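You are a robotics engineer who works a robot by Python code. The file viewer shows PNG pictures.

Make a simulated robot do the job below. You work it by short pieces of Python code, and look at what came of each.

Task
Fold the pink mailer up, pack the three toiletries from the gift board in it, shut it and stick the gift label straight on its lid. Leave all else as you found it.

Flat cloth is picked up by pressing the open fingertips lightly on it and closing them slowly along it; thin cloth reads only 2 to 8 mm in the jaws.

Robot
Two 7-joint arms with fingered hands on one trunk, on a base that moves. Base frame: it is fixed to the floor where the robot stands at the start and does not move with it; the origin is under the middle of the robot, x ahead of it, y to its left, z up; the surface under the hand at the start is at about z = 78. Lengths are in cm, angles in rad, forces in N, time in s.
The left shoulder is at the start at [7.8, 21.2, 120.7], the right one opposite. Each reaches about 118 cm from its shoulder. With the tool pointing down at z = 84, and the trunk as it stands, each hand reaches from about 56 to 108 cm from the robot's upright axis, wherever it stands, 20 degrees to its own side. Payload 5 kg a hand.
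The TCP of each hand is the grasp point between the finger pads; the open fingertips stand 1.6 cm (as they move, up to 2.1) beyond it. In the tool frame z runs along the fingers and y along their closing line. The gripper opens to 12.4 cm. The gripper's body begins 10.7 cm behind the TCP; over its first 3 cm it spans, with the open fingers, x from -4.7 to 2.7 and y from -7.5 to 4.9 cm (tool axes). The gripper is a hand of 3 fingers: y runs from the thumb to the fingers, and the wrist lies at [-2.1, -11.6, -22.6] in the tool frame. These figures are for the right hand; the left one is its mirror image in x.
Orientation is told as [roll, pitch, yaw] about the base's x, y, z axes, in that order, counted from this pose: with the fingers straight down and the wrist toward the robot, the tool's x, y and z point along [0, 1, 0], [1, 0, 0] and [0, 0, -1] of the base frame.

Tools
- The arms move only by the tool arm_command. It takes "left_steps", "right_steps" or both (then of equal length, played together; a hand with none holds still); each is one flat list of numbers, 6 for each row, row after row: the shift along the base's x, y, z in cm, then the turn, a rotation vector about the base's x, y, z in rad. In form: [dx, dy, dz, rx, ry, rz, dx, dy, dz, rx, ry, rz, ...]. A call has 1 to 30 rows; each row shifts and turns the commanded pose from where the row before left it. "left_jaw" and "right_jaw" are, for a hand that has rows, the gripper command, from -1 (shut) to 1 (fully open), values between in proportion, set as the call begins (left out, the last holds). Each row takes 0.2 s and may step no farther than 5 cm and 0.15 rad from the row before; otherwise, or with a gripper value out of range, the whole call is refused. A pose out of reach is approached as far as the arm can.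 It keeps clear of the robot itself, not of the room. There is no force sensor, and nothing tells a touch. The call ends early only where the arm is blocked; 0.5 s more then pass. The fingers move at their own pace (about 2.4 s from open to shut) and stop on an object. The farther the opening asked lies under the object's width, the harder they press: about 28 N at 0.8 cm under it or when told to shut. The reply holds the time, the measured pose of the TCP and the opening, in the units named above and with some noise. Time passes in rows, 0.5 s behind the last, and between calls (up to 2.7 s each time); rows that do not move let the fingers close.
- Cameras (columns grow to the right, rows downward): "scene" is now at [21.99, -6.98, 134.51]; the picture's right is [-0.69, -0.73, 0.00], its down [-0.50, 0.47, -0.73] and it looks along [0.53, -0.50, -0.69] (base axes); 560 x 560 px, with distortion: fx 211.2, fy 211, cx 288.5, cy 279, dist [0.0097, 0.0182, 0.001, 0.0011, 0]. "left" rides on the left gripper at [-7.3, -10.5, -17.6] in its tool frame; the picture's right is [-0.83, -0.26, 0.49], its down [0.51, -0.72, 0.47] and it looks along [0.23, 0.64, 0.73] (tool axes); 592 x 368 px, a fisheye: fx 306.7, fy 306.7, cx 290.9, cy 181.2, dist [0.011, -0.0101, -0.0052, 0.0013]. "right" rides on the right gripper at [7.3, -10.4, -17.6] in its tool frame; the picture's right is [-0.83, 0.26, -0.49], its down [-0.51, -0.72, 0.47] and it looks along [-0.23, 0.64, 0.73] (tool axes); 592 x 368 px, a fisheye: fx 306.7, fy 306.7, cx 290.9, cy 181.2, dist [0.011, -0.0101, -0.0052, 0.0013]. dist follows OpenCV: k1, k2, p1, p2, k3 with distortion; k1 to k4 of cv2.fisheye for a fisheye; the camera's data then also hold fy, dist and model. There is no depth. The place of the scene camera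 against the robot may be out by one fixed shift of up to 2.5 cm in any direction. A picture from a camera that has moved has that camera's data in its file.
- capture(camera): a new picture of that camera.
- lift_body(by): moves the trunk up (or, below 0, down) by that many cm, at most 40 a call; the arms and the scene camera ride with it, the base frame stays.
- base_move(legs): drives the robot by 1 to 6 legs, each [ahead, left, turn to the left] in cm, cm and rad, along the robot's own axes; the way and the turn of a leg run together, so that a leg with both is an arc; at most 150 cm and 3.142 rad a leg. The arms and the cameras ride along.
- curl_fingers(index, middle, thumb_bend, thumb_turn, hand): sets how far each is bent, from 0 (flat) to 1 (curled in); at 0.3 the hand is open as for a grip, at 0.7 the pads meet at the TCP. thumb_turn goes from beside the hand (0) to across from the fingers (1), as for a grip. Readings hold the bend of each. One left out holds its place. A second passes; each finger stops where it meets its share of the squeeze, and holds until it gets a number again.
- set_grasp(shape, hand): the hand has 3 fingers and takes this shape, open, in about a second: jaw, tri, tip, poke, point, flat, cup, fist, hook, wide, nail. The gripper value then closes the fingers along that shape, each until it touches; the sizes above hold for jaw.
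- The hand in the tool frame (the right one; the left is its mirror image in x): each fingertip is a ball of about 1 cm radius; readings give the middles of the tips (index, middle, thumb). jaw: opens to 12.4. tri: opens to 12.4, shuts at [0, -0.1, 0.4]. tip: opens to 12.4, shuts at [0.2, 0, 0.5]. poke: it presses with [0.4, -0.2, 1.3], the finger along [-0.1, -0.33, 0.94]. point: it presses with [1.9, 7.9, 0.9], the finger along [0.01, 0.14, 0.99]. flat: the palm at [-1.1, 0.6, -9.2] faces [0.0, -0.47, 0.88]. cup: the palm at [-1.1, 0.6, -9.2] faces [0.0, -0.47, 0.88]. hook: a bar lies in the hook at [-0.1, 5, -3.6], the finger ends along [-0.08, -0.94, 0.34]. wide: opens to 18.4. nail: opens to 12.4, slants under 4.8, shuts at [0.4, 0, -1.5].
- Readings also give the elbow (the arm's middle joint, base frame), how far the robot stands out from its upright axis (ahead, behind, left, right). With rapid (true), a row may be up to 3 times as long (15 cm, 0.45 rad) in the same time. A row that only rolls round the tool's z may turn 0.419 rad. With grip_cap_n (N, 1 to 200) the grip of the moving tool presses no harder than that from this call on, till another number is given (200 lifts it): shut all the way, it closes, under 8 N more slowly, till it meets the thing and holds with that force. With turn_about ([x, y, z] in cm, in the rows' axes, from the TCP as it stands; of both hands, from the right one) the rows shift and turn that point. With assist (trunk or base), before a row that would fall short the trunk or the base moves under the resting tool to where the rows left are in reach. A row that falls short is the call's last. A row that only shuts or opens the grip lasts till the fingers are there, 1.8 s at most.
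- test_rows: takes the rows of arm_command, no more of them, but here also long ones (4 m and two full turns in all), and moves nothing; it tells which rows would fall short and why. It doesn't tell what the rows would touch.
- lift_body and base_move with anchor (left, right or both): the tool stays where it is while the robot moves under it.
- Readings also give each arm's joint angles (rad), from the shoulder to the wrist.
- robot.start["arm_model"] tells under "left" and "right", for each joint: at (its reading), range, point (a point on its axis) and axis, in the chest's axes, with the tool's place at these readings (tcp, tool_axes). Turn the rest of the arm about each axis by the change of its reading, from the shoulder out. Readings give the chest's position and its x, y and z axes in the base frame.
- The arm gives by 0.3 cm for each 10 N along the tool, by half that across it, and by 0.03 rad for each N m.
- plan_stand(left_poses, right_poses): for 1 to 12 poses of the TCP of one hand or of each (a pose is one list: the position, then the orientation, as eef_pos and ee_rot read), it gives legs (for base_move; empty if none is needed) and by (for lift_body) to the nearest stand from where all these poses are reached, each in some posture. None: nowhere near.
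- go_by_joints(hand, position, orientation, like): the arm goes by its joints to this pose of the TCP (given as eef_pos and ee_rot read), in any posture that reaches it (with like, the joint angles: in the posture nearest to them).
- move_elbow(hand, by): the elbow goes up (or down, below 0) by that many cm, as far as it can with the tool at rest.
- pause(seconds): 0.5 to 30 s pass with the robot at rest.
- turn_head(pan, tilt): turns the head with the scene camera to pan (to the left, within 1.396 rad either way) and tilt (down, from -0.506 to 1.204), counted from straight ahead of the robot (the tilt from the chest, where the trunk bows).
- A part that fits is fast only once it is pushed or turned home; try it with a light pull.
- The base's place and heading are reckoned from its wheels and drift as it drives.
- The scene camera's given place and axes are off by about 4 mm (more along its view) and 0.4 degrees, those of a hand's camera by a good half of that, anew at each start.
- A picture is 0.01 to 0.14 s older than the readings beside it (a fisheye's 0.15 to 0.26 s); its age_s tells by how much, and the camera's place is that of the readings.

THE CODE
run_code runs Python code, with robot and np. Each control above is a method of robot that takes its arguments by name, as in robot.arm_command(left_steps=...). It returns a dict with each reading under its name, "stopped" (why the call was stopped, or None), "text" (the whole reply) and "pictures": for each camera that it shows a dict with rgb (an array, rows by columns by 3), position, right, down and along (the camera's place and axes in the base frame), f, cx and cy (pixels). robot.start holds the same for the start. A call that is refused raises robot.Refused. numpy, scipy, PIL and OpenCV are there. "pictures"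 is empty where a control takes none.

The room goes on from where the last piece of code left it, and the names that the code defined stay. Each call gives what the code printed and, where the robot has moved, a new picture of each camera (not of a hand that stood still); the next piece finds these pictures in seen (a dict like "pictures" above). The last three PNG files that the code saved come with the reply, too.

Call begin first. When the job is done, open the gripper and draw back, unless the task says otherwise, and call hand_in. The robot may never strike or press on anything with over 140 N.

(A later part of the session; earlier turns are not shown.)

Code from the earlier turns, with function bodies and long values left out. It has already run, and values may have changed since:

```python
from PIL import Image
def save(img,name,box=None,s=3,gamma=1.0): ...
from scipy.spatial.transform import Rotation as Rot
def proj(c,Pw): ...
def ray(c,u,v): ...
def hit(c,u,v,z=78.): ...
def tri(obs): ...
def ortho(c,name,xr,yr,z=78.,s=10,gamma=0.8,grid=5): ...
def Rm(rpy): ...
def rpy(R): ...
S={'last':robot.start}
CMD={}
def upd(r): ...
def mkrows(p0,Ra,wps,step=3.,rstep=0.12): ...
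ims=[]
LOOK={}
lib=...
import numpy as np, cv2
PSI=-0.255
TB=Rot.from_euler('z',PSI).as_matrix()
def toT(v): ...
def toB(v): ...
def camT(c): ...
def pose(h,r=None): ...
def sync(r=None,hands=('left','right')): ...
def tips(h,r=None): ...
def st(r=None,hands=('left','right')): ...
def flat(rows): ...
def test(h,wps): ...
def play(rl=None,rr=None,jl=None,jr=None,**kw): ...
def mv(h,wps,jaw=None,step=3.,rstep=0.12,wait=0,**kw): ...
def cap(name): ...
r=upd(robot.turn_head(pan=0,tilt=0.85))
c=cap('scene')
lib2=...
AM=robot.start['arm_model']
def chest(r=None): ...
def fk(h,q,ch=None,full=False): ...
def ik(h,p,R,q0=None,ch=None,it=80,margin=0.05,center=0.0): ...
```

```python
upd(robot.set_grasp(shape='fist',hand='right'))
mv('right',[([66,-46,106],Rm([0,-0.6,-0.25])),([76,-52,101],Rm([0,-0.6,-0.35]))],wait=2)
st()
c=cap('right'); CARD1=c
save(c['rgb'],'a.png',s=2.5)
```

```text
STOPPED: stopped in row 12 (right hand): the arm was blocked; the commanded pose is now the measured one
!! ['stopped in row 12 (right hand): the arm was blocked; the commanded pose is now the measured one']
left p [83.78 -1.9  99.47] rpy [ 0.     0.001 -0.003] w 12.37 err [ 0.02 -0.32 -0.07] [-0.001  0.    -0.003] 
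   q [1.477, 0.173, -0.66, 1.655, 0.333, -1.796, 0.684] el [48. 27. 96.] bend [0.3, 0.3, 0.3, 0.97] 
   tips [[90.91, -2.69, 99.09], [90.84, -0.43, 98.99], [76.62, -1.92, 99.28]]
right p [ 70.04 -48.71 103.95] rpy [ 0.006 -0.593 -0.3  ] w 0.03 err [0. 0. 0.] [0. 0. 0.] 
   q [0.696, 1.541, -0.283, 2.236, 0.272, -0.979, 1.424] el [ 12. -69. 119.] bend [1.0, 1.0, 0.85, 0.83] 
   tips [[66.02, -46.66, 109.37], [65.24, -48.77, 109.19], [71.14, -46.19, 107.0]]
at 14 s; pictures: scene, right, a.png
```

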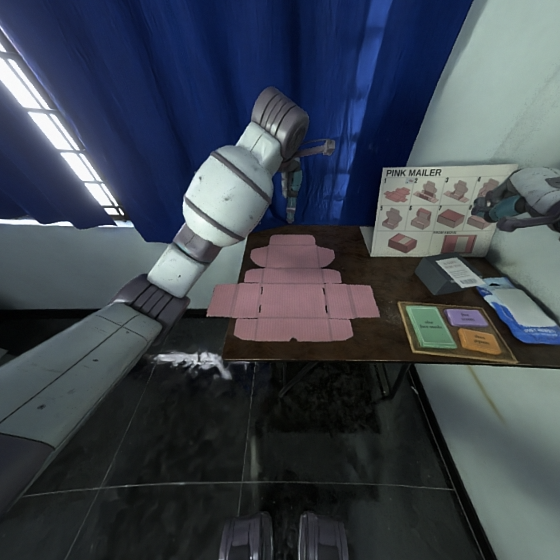

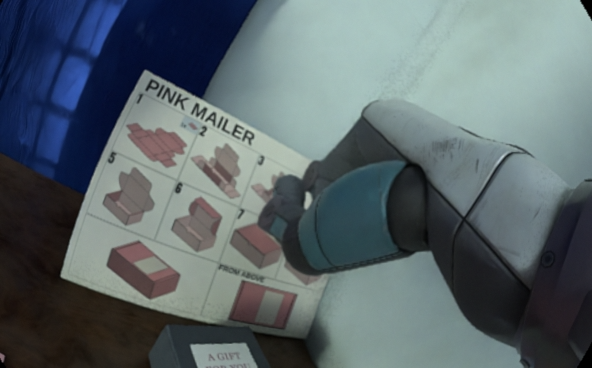

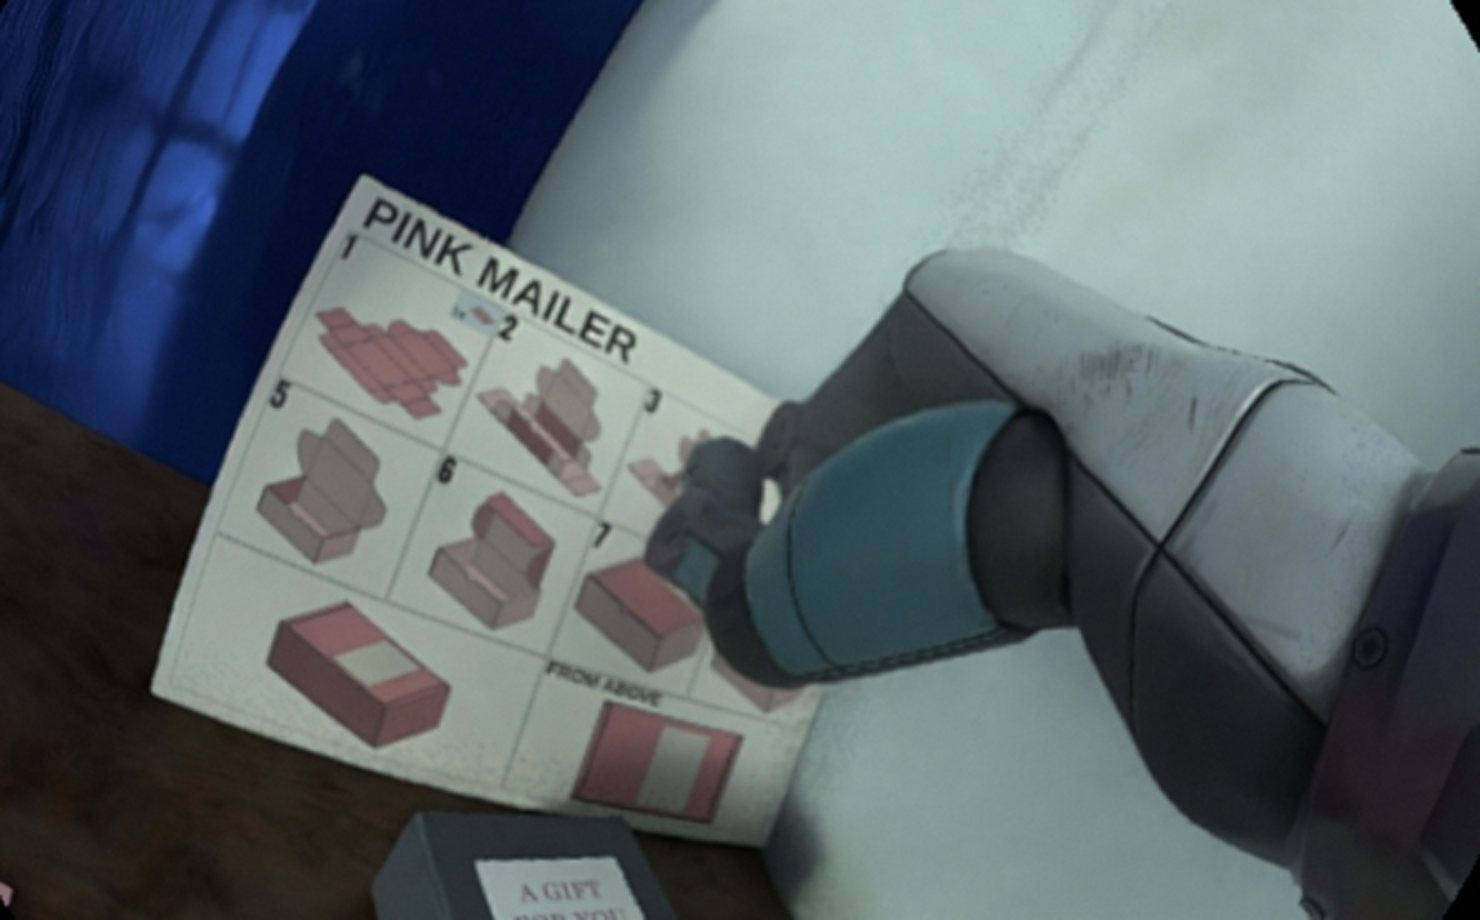

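```python
sync()
mv('right',[([70,-41,105],None)],step=2)
st(hands=['right'])
r=upd(robot.move_elbow(hand='right',by=25)); print(r['text'][:200])
st(hands=['right'])
```

```text
right p [ 70.25 -40.95 104.77] rpy [ 0.006 -0.593 -0.3  ] w 0.03 err [ 0.25  0.05 -0.23] [0. 0. 0.] 
   q [0.901, 1.244, -0.346, 2.318, 0.262, -1.257, 1.182] el [ 17. -66. 107.] bend [1.0, 1.0, 0.85, 0.83] 
   tips [[66.23, -38.91, 110.19], [65.45, -41.02, 110.01], [71.35, -38.44, 107.82]]
t: 21.2
left_eef_pos: [80.6, -23.0, 99.52]
left_ee_rot: [0.0, 0.001, -0.258]
left_gripper_width: 12.37
left_shape: jaw
left_bend: [0.3, 0.3, 0.3, 0.97]
left_fingertips: [[-0.77, 7.13, 0.37], [1.7, 7.1
right p [ 70.32 -40.87 104.79] rpy [ 0.006 -0.597 -0.299] w 0.03 err [ 0.32  0.13 -0.21] [-0.001 -0.004  0.001] 
   q [2.882, 1.347, -2.548, 2.316, 0.239, -1.127, 1.702] el [ 18. -67. 128.] bend [1.0, 1.0, 0.85, 0.83] 
   tips [[66.28, -38.82, 110.19], [65.37, -40.87, 110.06], [71.41, -38.36, 107.84]]
at 21 s; pictures: scene, right
```

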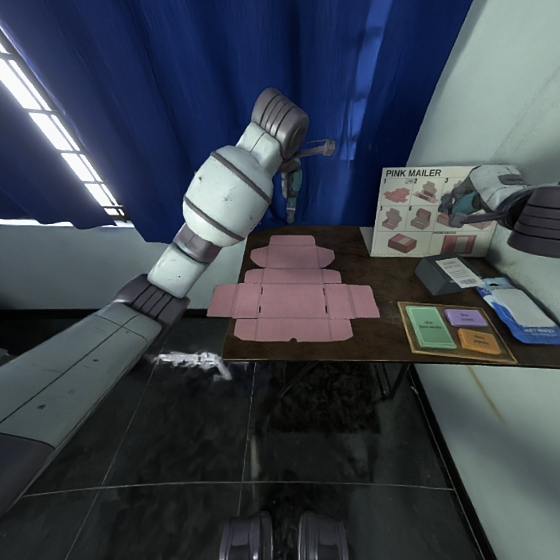

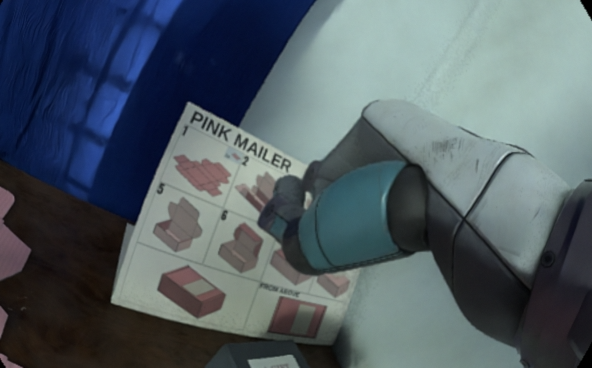

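```python
r=upd(robot.base_move(legs=[[-10,12,0]])); sync(); st(); print(r['robot x, y, heading'],r['stands out'])
# candidate postures for right hand
for q0 in ([0.67,2.0,-0.85,2.0,0.5,-0.5,1.6],[1.4,0.4,-0.6,1.7,0.3,-1.6,0.7],S['last']['right_joint angles']):
    q,e,er,pts=ik('right',np.array([60,-25,100.]),Rm([0,0,0]),q0,center=0.1)
    print(np.round(q,2),round(e,2),round(er,3),np.round(pts[3]))
```

```text
left p [74.04  9.66 99.56] rpy [-0.     0.001 -0.005] w 12.37 err [0. 0. 0.] [0. 0. 0.] 
   q [1.475, 0.173, -0.661, 1.653, 0.335, -1.794, 0.684] el [39. 39. 96.] bend [0.3, 0.3, 0.3, 0.97] 
   tips [[81.16, 8.85, 99.18], [81.24, 11.32, 99.08], [66.88, 9.65, 99.37]]
right p [ 60.46 -29.37 104.83] rpy [ 0.005 -0.594 -0.299] w 0.03 err [0. 0. 0.] [0. 0. 0.] 
   q [2.88, 1.346, -2.546, 2.316, 0.241, -1.127, 1.702] el [  9. -56. 128.] bend [1.0, 1.0, 0.85, 0.83] 
   tips [[56.44, -27.32, 110.24], [55.53, -29.36, 110.12], [61.56, -26.85, 107.88]]
[-6.54, 13.66, -0.258] [93.4, 26.9, 35.7, 76.3]
[-0.07  2.12  0.36  2.06  1.23 -0.69  1.08] 0.0 0.0 [ 15. -50. 141.]
[ 1.19  1.06 -0.41  2.06  0.95 -1.52  0.62] 0.0 0.0 [ 16. -50. 104.]
[ 2.21  1.31 -1.68  2.06  1.13 -1.11  0.86] 0.0 0.0 [ 14. -55. 123.]
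at 24 s; pictures: scene, right, left
```

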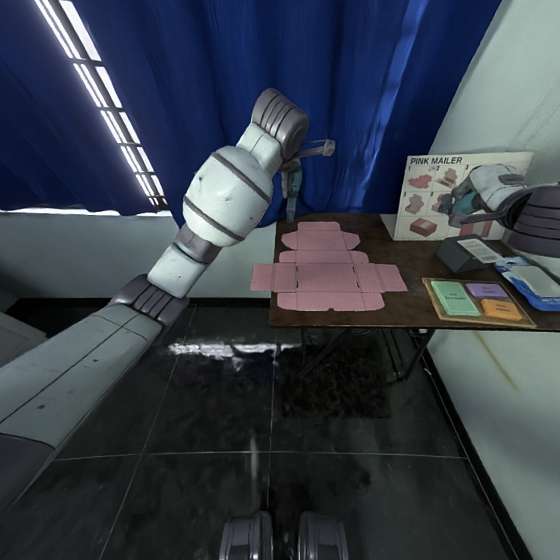

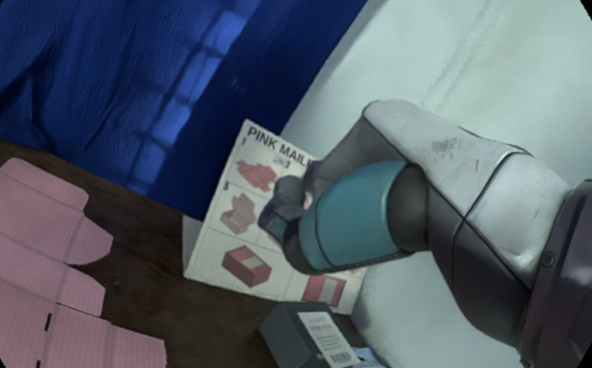

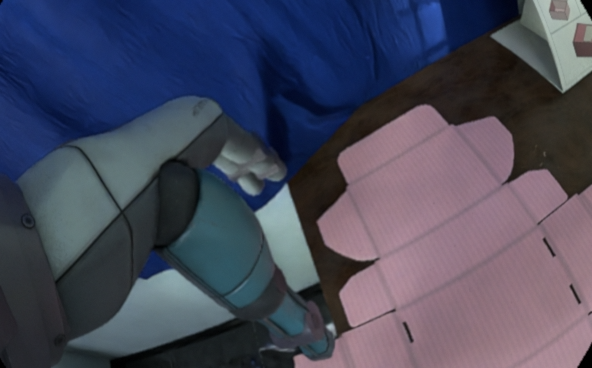

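```python
def worst_elbow(h,p,R):
    _,_,pts,_=fk(h,S['last'][h+'_joint angles'],full=True)
    s=pts[1]; w=p+R@np.array([-2.1 if h=='right' else 2.1,-11.6,-22.6])
    L1,L2=47.9,44.6; d=np.linalg.norm(w-s); a=(L1**2-L2**2+d*d)/(2*d); rr=np.sqrt(max(L1**2-a*a,0)); n=(w-s)/d
    return round((s+a*n)[1]-rr*np.sqrt(1-n[1]**2),1), round(d,1)
print(worst_elbow('right',np.array([78,-57,101.]),Rm([0,-0.6,-0.55])),worst_elbow('right',np.array([72,-43,103.]),Rm([0,-0.6,-0.45])))
mv('right',[([74,-40,104],Rm([0,-0.6,-0.45])),([78,-56,101],Rm([0,-0.6,-0.55]))],wait=2)
st(hands=['right'])
c=cap('right'); CARD2=c
save(c['rgb'],'a.png',s=2.5)
```

```text
(np.float64(-54.4), np.float64(71.2)) (np.float64(-55.3), np.float64(59.2))
right p [ 78.08 -56.06 100.96] rpy [ 0.001 -0.595 -0.553] w 0.03 err [ 0.08 -0.06 -0.04] [ 0.003  0.004 -0.002] 
   q [2.334, 1.244, -2.079, 1.546, 0.291, -0.782, 1.621] el [ 16. -54. 124.] bend [1.0, 1.0, 0.85, 0.83] 
   tips [[74.71, -53.04, 106.36], [73.31, -54.78, 106.25], [79.78, -53.89, 104.0]]
at 27 s; pictures: scene, right, a.png
```

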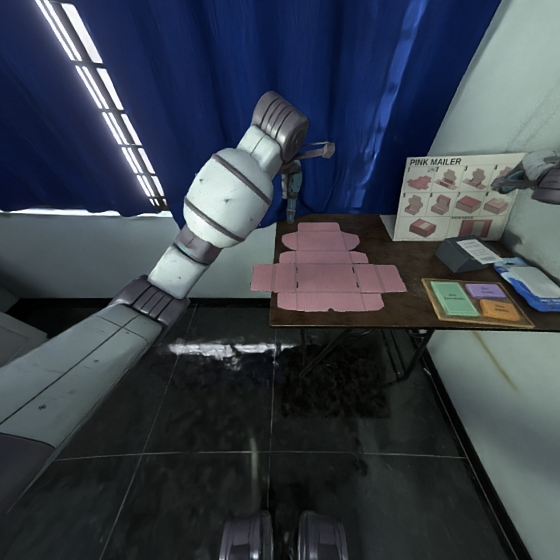

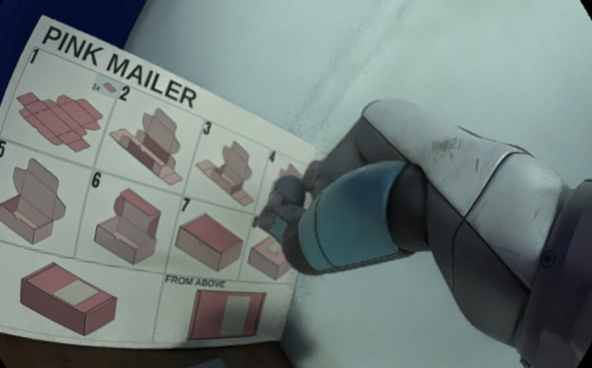

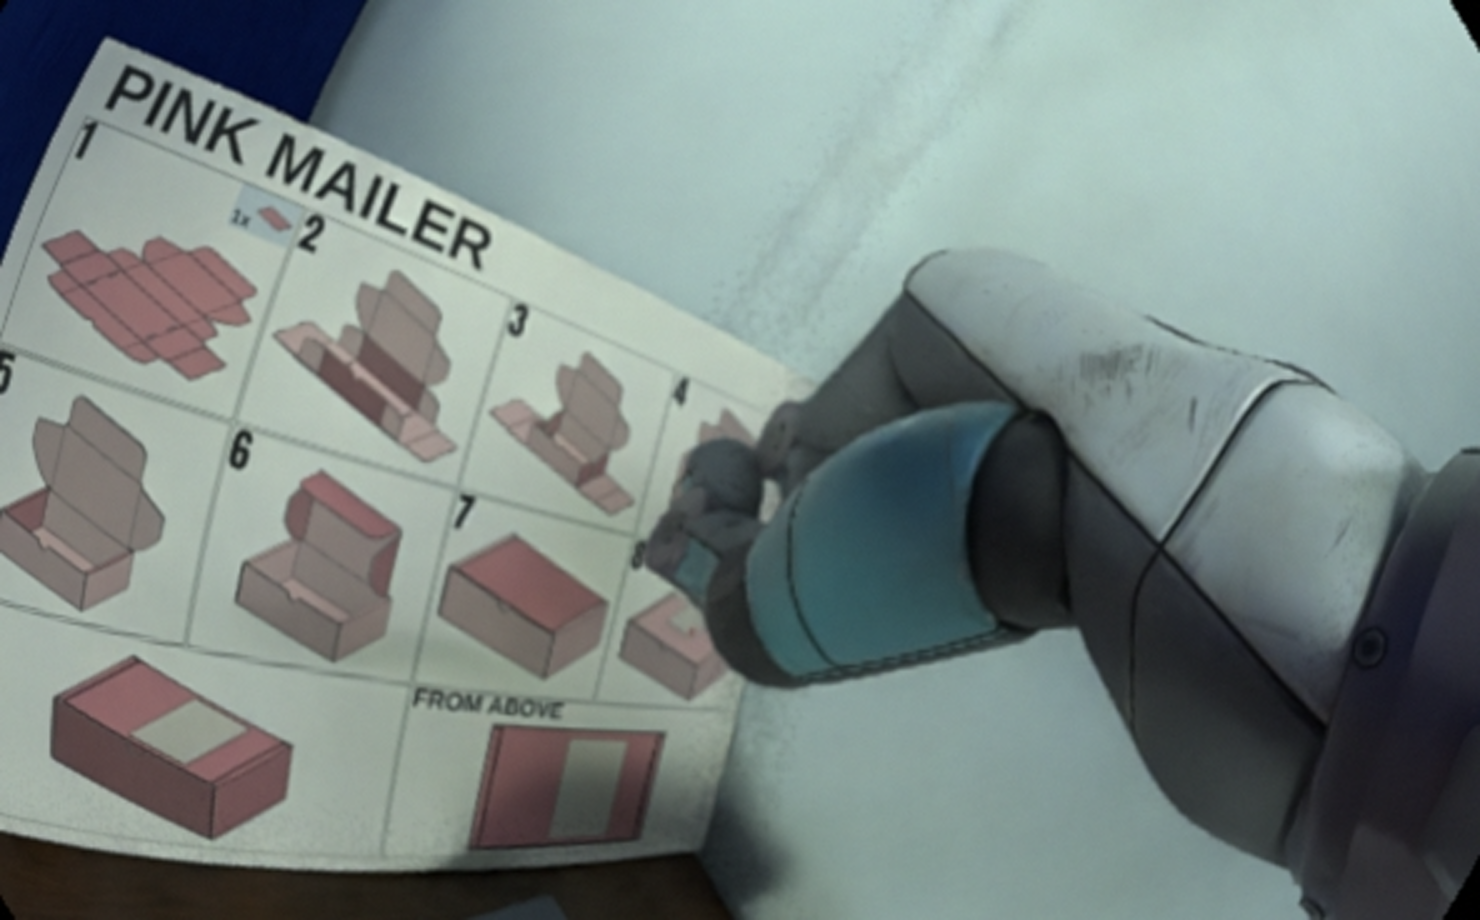

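```python
def planeview(c,o,e1,e2,w,h,s=20,name=None,gamma=0.8):
    a=np.arange(0,w,1/s);b=np.arange(0,h,1/s);A,B=np.meshgrid(a,b)
    Pw=np.array(o)+A[...,None]*np.array(e1)+B[...,None]*np.array(e2)
    uv=proj(c,Pw).astype(np.float32)
    im=cv2.remap(c['rgb'],uv[...,0],uv[...,1],cv2.INTER_CUBIC); im=(255*(im/255.)**gamma).astype(np.uint8)
    if name: Image.fromarray(im).save(name)
    return im
tl,e=tri([(CARD1,145,70),(CARD2,42.5,15.5)]);print(tl,e)
br,e=tri([(CARD1,305,339),(CARD2,279,341)]);print(br,e)
bl=hit(CARD1,61,277,78);print(bl)
e1=(br-bl);e1[2]=0;e1/=np.linalg.norm(e1);e2=bl-tl;e2-=e1*(e2@e1);H=np.linalg.norm(e2);e2/=H
planeview(CARD2,tl-e1-e2,e1,e2,46,H+2,s=28,name='a.png')
mv('right',[([72,-58,103],Rm([0,-0.1,-0.3]))],wait=2)
st(hands=['right'])
c=cap('right'); DISP1=c
save(c['rgb'],'b.png',s=2.5)
```

```text
[ 99.95999805 -33.19103848 104.12767242] [array([ 0., -0.]), array([-0.1,  0. ])]
[ 82.62048625 -74.53212411  78.56287632] [array([-0.,  0.]), array([ 0., -0.])]
[ 83.61974307 -33.15847016  78.        ]
right p [ 71.88 -57.97 102.97] rpy [-0.002 -0.1   -0.302] w 0.03 err [-0.12  0.03 -0.03] [-0.002  0.001 -0.002] 
   q [2.513, 1.274, -2.063, 1.363, 1.382, -0.829, 0.483] el [ 14. -54. 126.] bend [1.0, 1.0, 0.85, 0.83] 
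   tips [[70.83, -56.78, 109.84], [69.89, -58.82, 109.87], [74.33, -55.86, 105.49]]
at 28 s; pictures: scene, right, a.png, b.png
```

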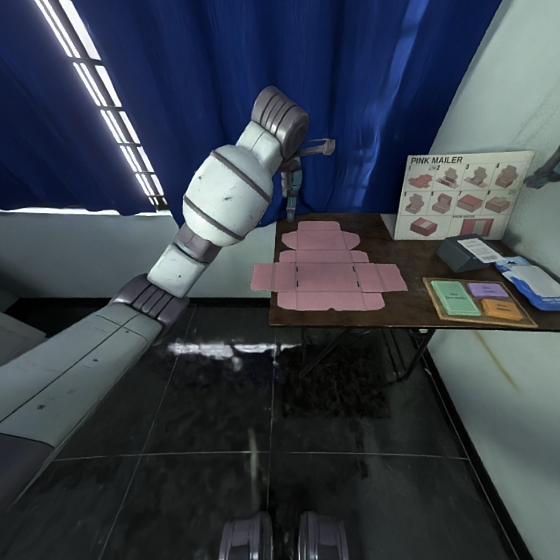

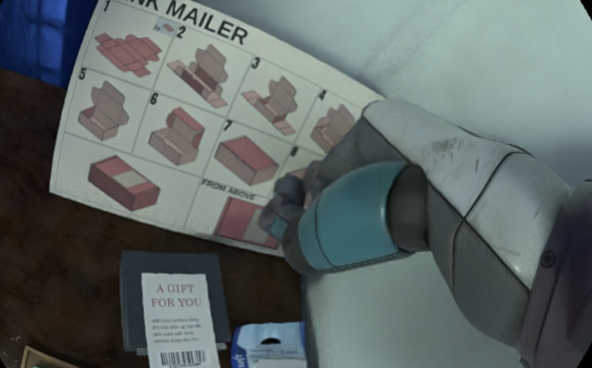

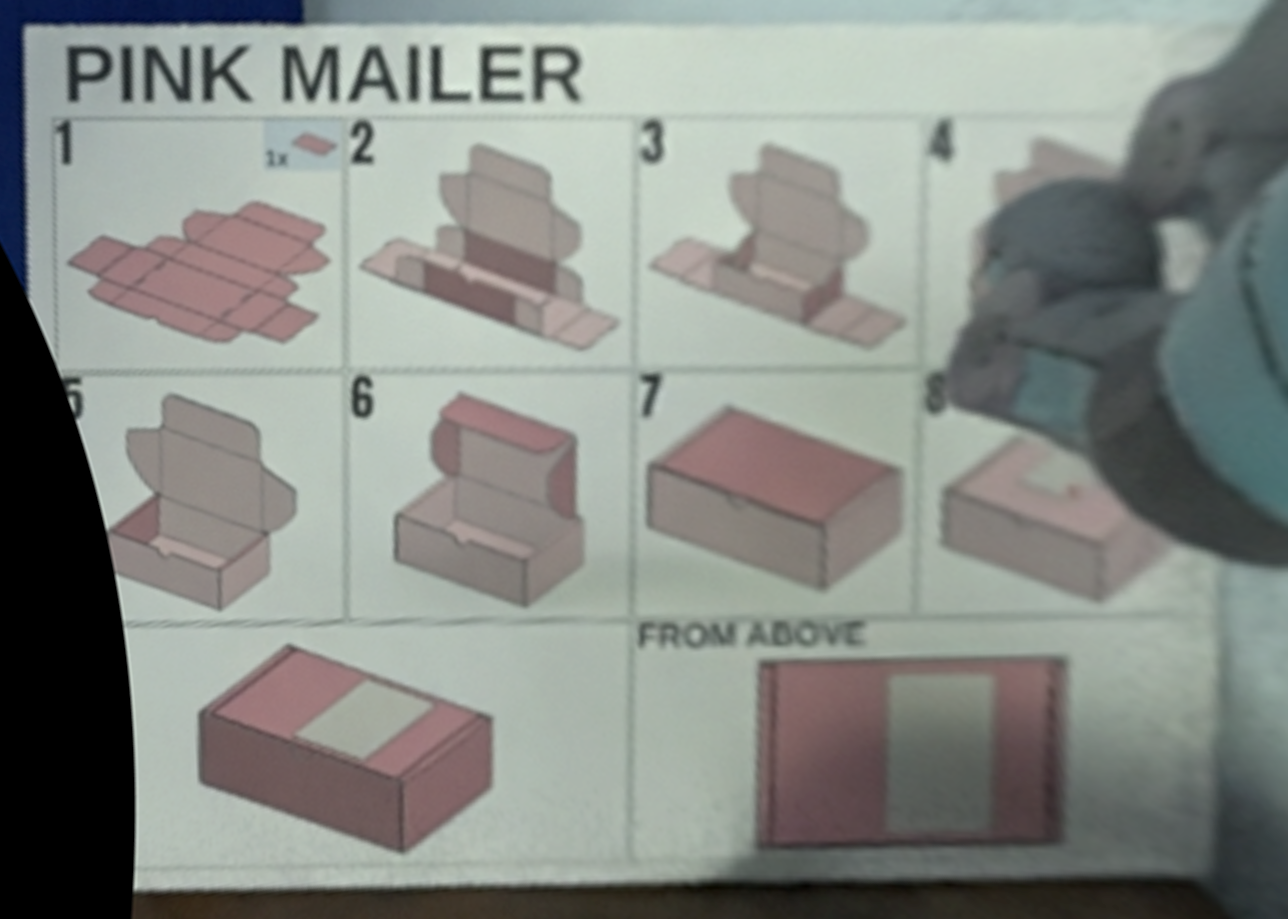

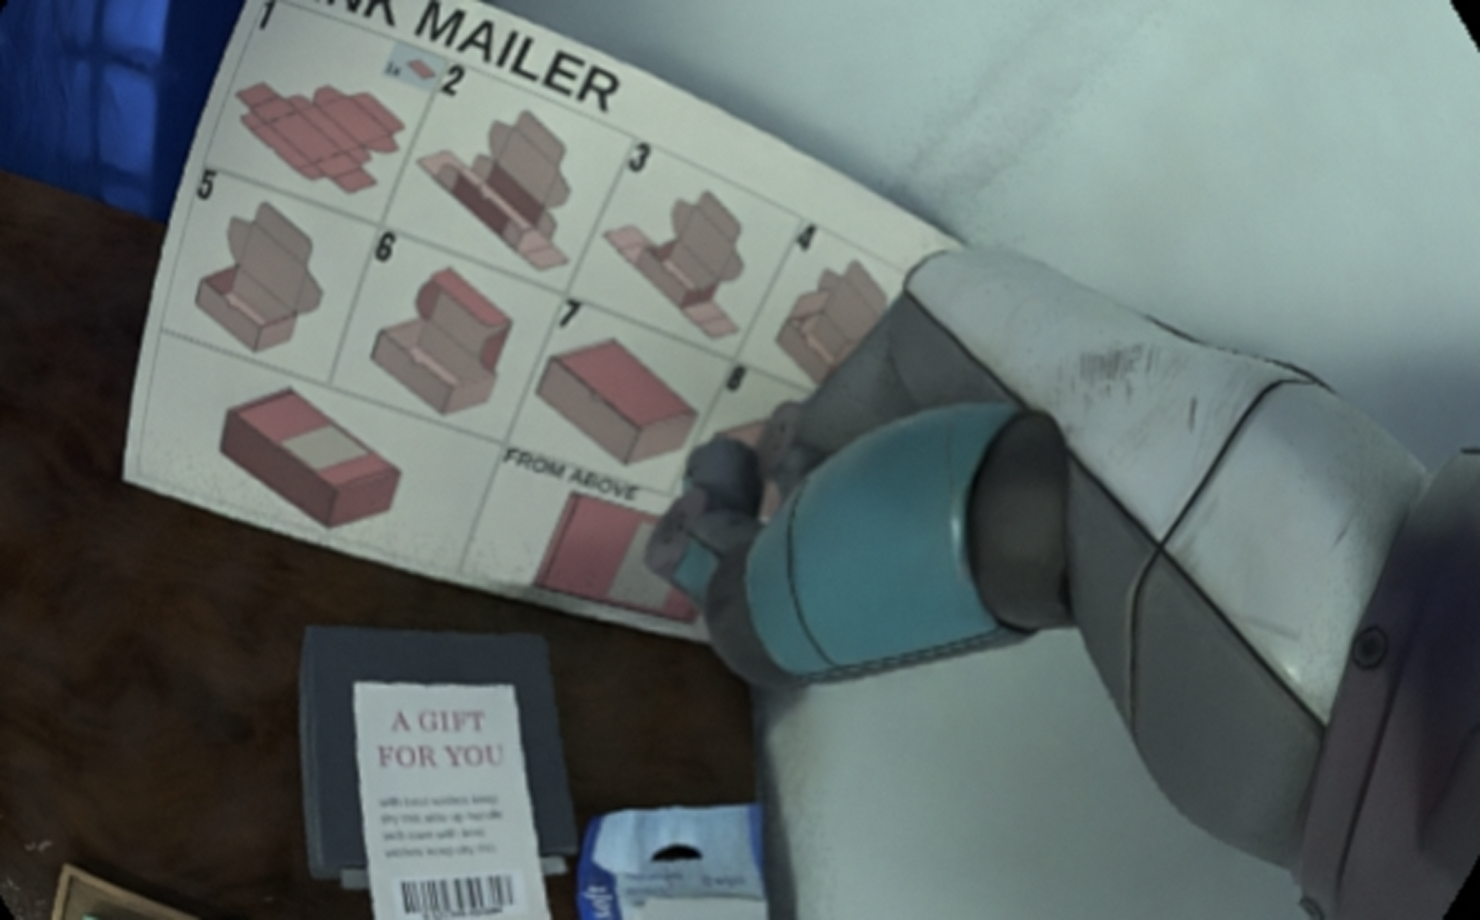

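```python
mv('right',[([60,-56,101],Rm([0,0.0,-0.2]))],wait=2)
st(hands=['right'])
DISP2=cap('right'); save(DISP2['rgb'],'a.png',s=2.5)
mv('right',[([60,-38,97],Rm([0,-0.3,-0.6]))],wait=2)
st(hands=['right'])
DISP3=cap('right'); save(DISP3['rgb'],'b.png',s=2.5)
mv('right',[([60,-12,100],Rm([0,0.0,0.0]))],wait=2)
st(hands=['right'])
BL1=cap('right'); save(BL1['rgb'],'c.png',s=2.5)
```

```text
right p [ 60.01 -56.02 100.99] rpy [-0.002 -0.004 -0.202] w 0.03 err [ 0.01 -0.02 -0.01] [-0.003 -0.004 -0.002] 
   q [2.529, 1.511, -1.981, 1.632, 1.37, -0.986, 0.379] el [  4. -57. 122.] bend [1.0, 1.0, 0.85, 0.83] 
   tips [[59.5, -55.08, 107.96], [58.77, -57.2, 108.02], [62.47, -53.73, 103.33]]
right p [ 60.1  -37.67  96.98] rpy [-0.005 -0.302 -0.595] w 0.03 err [ 0.1   0.33 -0.02] [-0.005  0.001  0.004] 
   q [2.398, 1.381, -2.073, 2.135, 0.545, -1.272, 1.588] el [ 10. -56. 124.] bend [1.0, 1.0, 0.85, 0.83] 
   tips [[58.33, -35.46, 103.43], [56.84, -37.13, 103.42], [62.61, -36.05, 99.78]]
right p [ 60.03 -11.94 100.27] rpy [-0.005  0.001  0.002] w 0.03 err [0.03 0.06 0.27] [-0.005  0.001  0.002] 
   q [2.447, 1.054, -1.958, 2.135, 1.077, -1.134, 1.21] el [ 23. -50. 129.] bend [1.0, 1.0, 0.85, 0.83] 
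   tips [[59.38, -11.1, 107.24], [59.09, -13.32, 107.31], [61.99, -9.19, 102.59]]
at 35 s; pictures: scene, right, a.png, b.png, c.png
```

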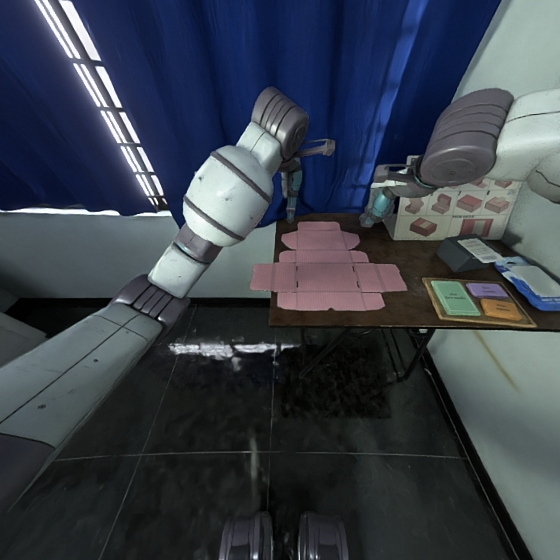

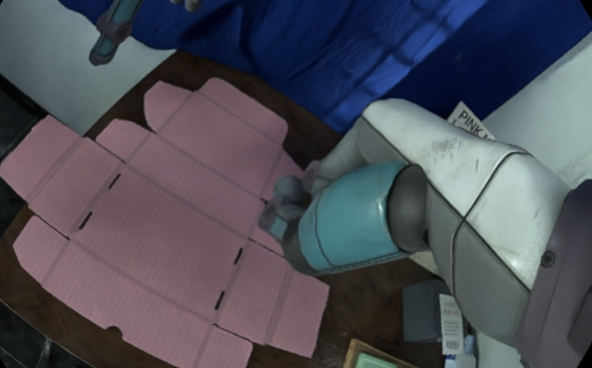

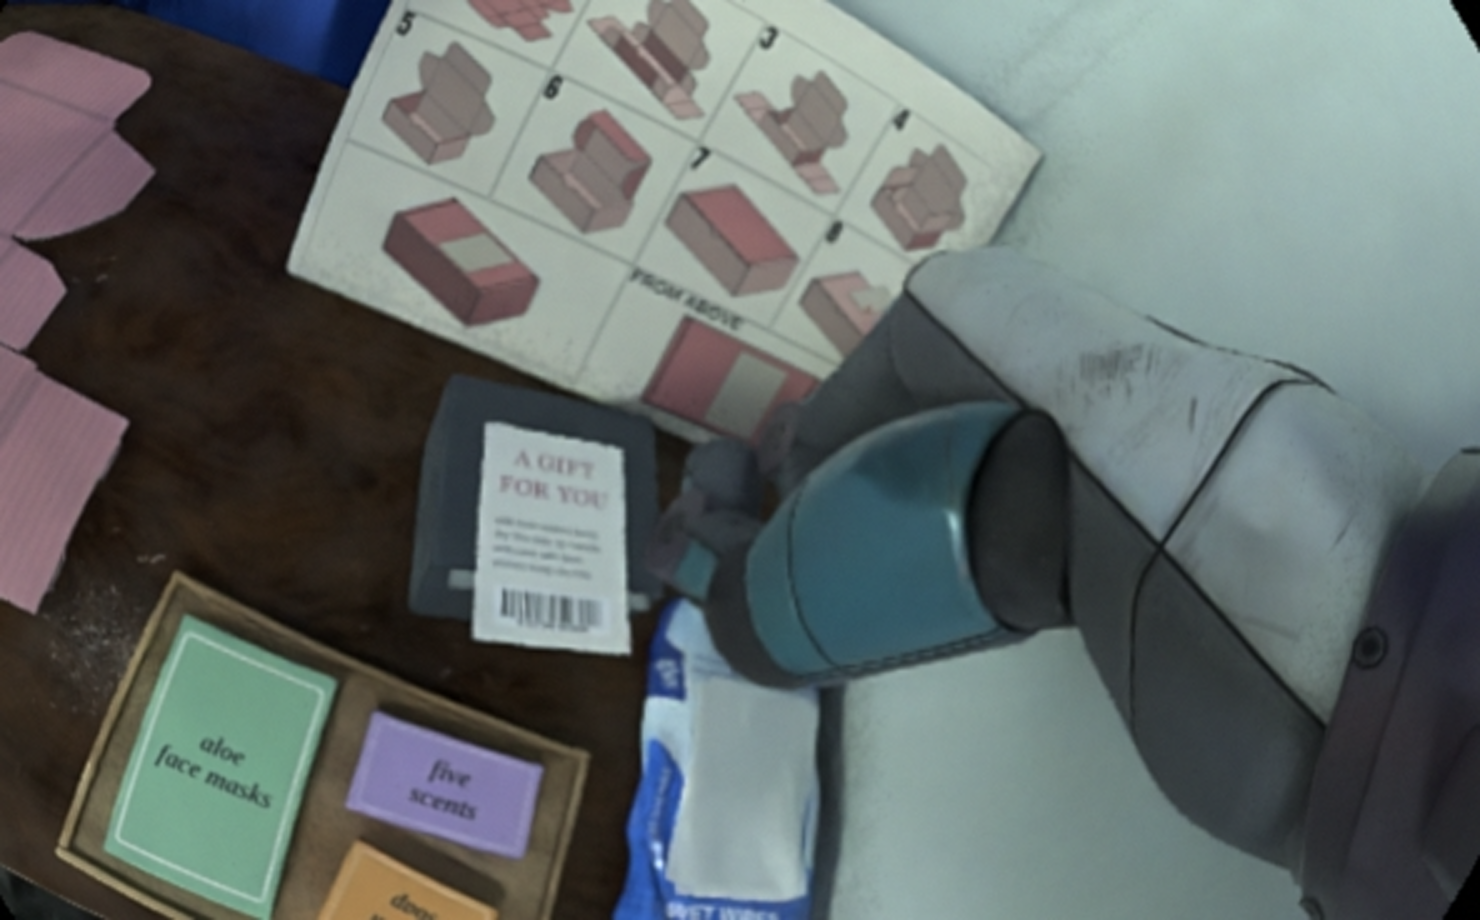

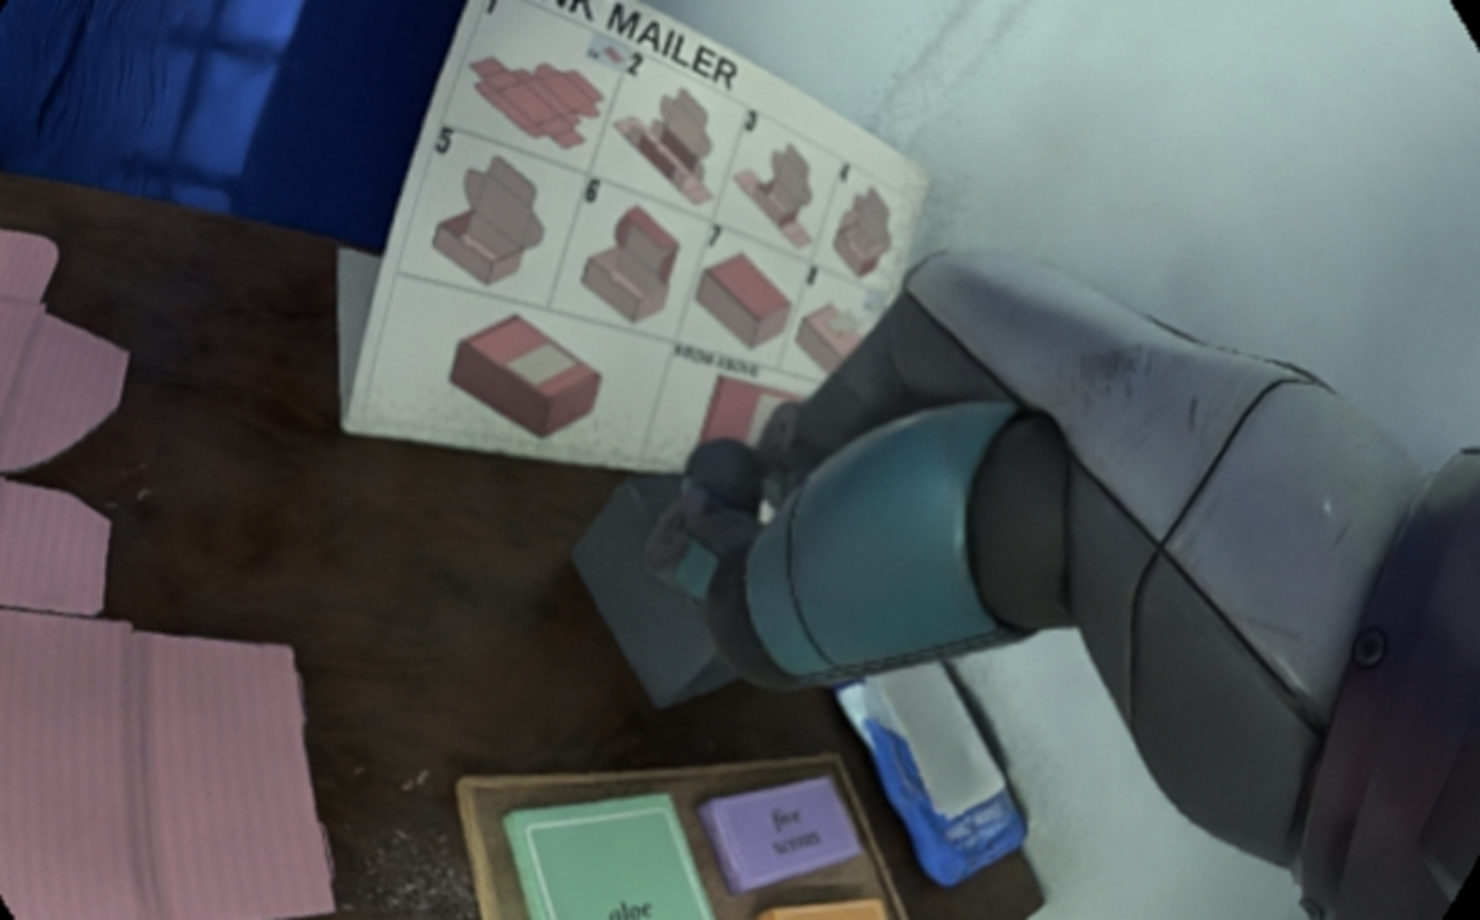

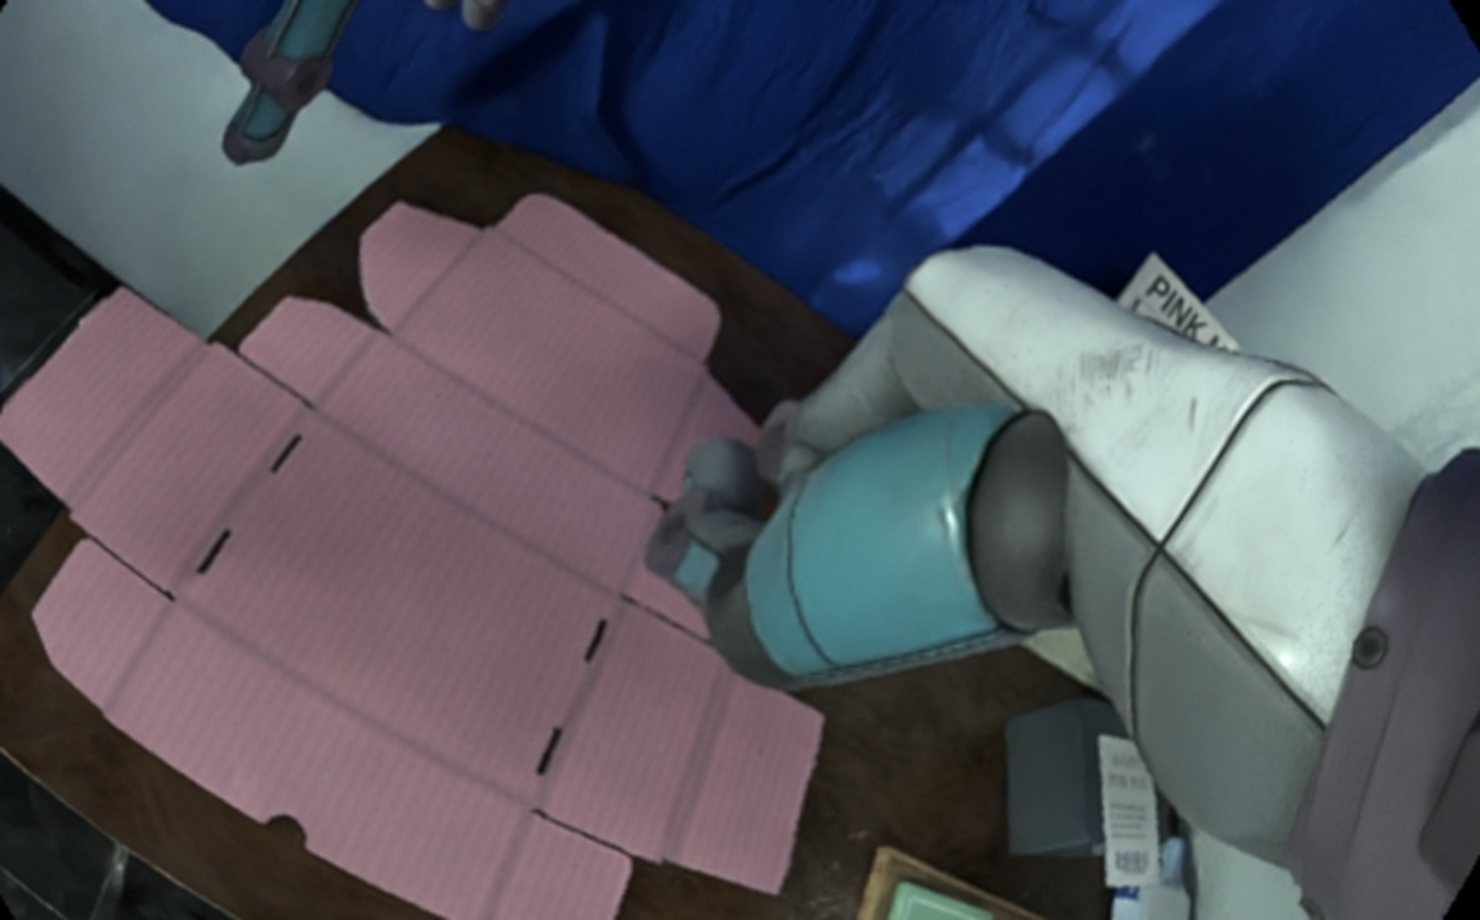

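```python
upd(robot.set_grasp(shape='fist',hand='left'))
mv('right',[([58,-28,102],Rm([0,0.0,0.0]))])
mv('left',[([66,8,100],Rm([0,0.0,0.0]))],wait=2)
st()
BL2=cap('left'); BL3=cap('right')
ortho(BL1,'a.png',(43,102),(-32,28),z=78.2,s=18)
ortho(BL2,'b.png',(43,102),(-32,28),z=78.2,s=18)
ortho(BL3,'c.png',(43,102),(-32,28),z=78.2,s=18)
```

```text
left p [ 66.24   7.97 100.  ] rpy [ 0.002 -0.001 -0.005] w 0.01 err [ 0.24 -0.03  0.  ] [ 0.002 -0.001 -0.005] 
   q [1.473, 0.25, -0.778, 1.857, 0.415, -1.892, 0.866] el [38. 42. 96.] bend [1.0, 1.0, 0.84, 0.83] 
   tips [[65.58, 7.05, 107.0], [65.36, 9.4, 106.93], [68.22, 5.26, 102.35]]
right p [ 58.12 -27.98 101.89] rpy [-0.005  0.001  0.002] w 0.03 err [ 0.12  0.02 -0.11] [-0.005  0.001  0.002] 
   q [2.489, 1.36, -1.957, 2.079, 1.192, -1.068, 0.819] el [ 10. -55. 125.] bend [1.0, 1.0, 0.85, 0.83] 
   tips [[57.46, -27.14, 108.86], [57.18, -29.36, 108.93], [60.08, -25.23, 104.21]]
at 40 s; pictures: scene, right, left, a.png, b.png, c.png
```

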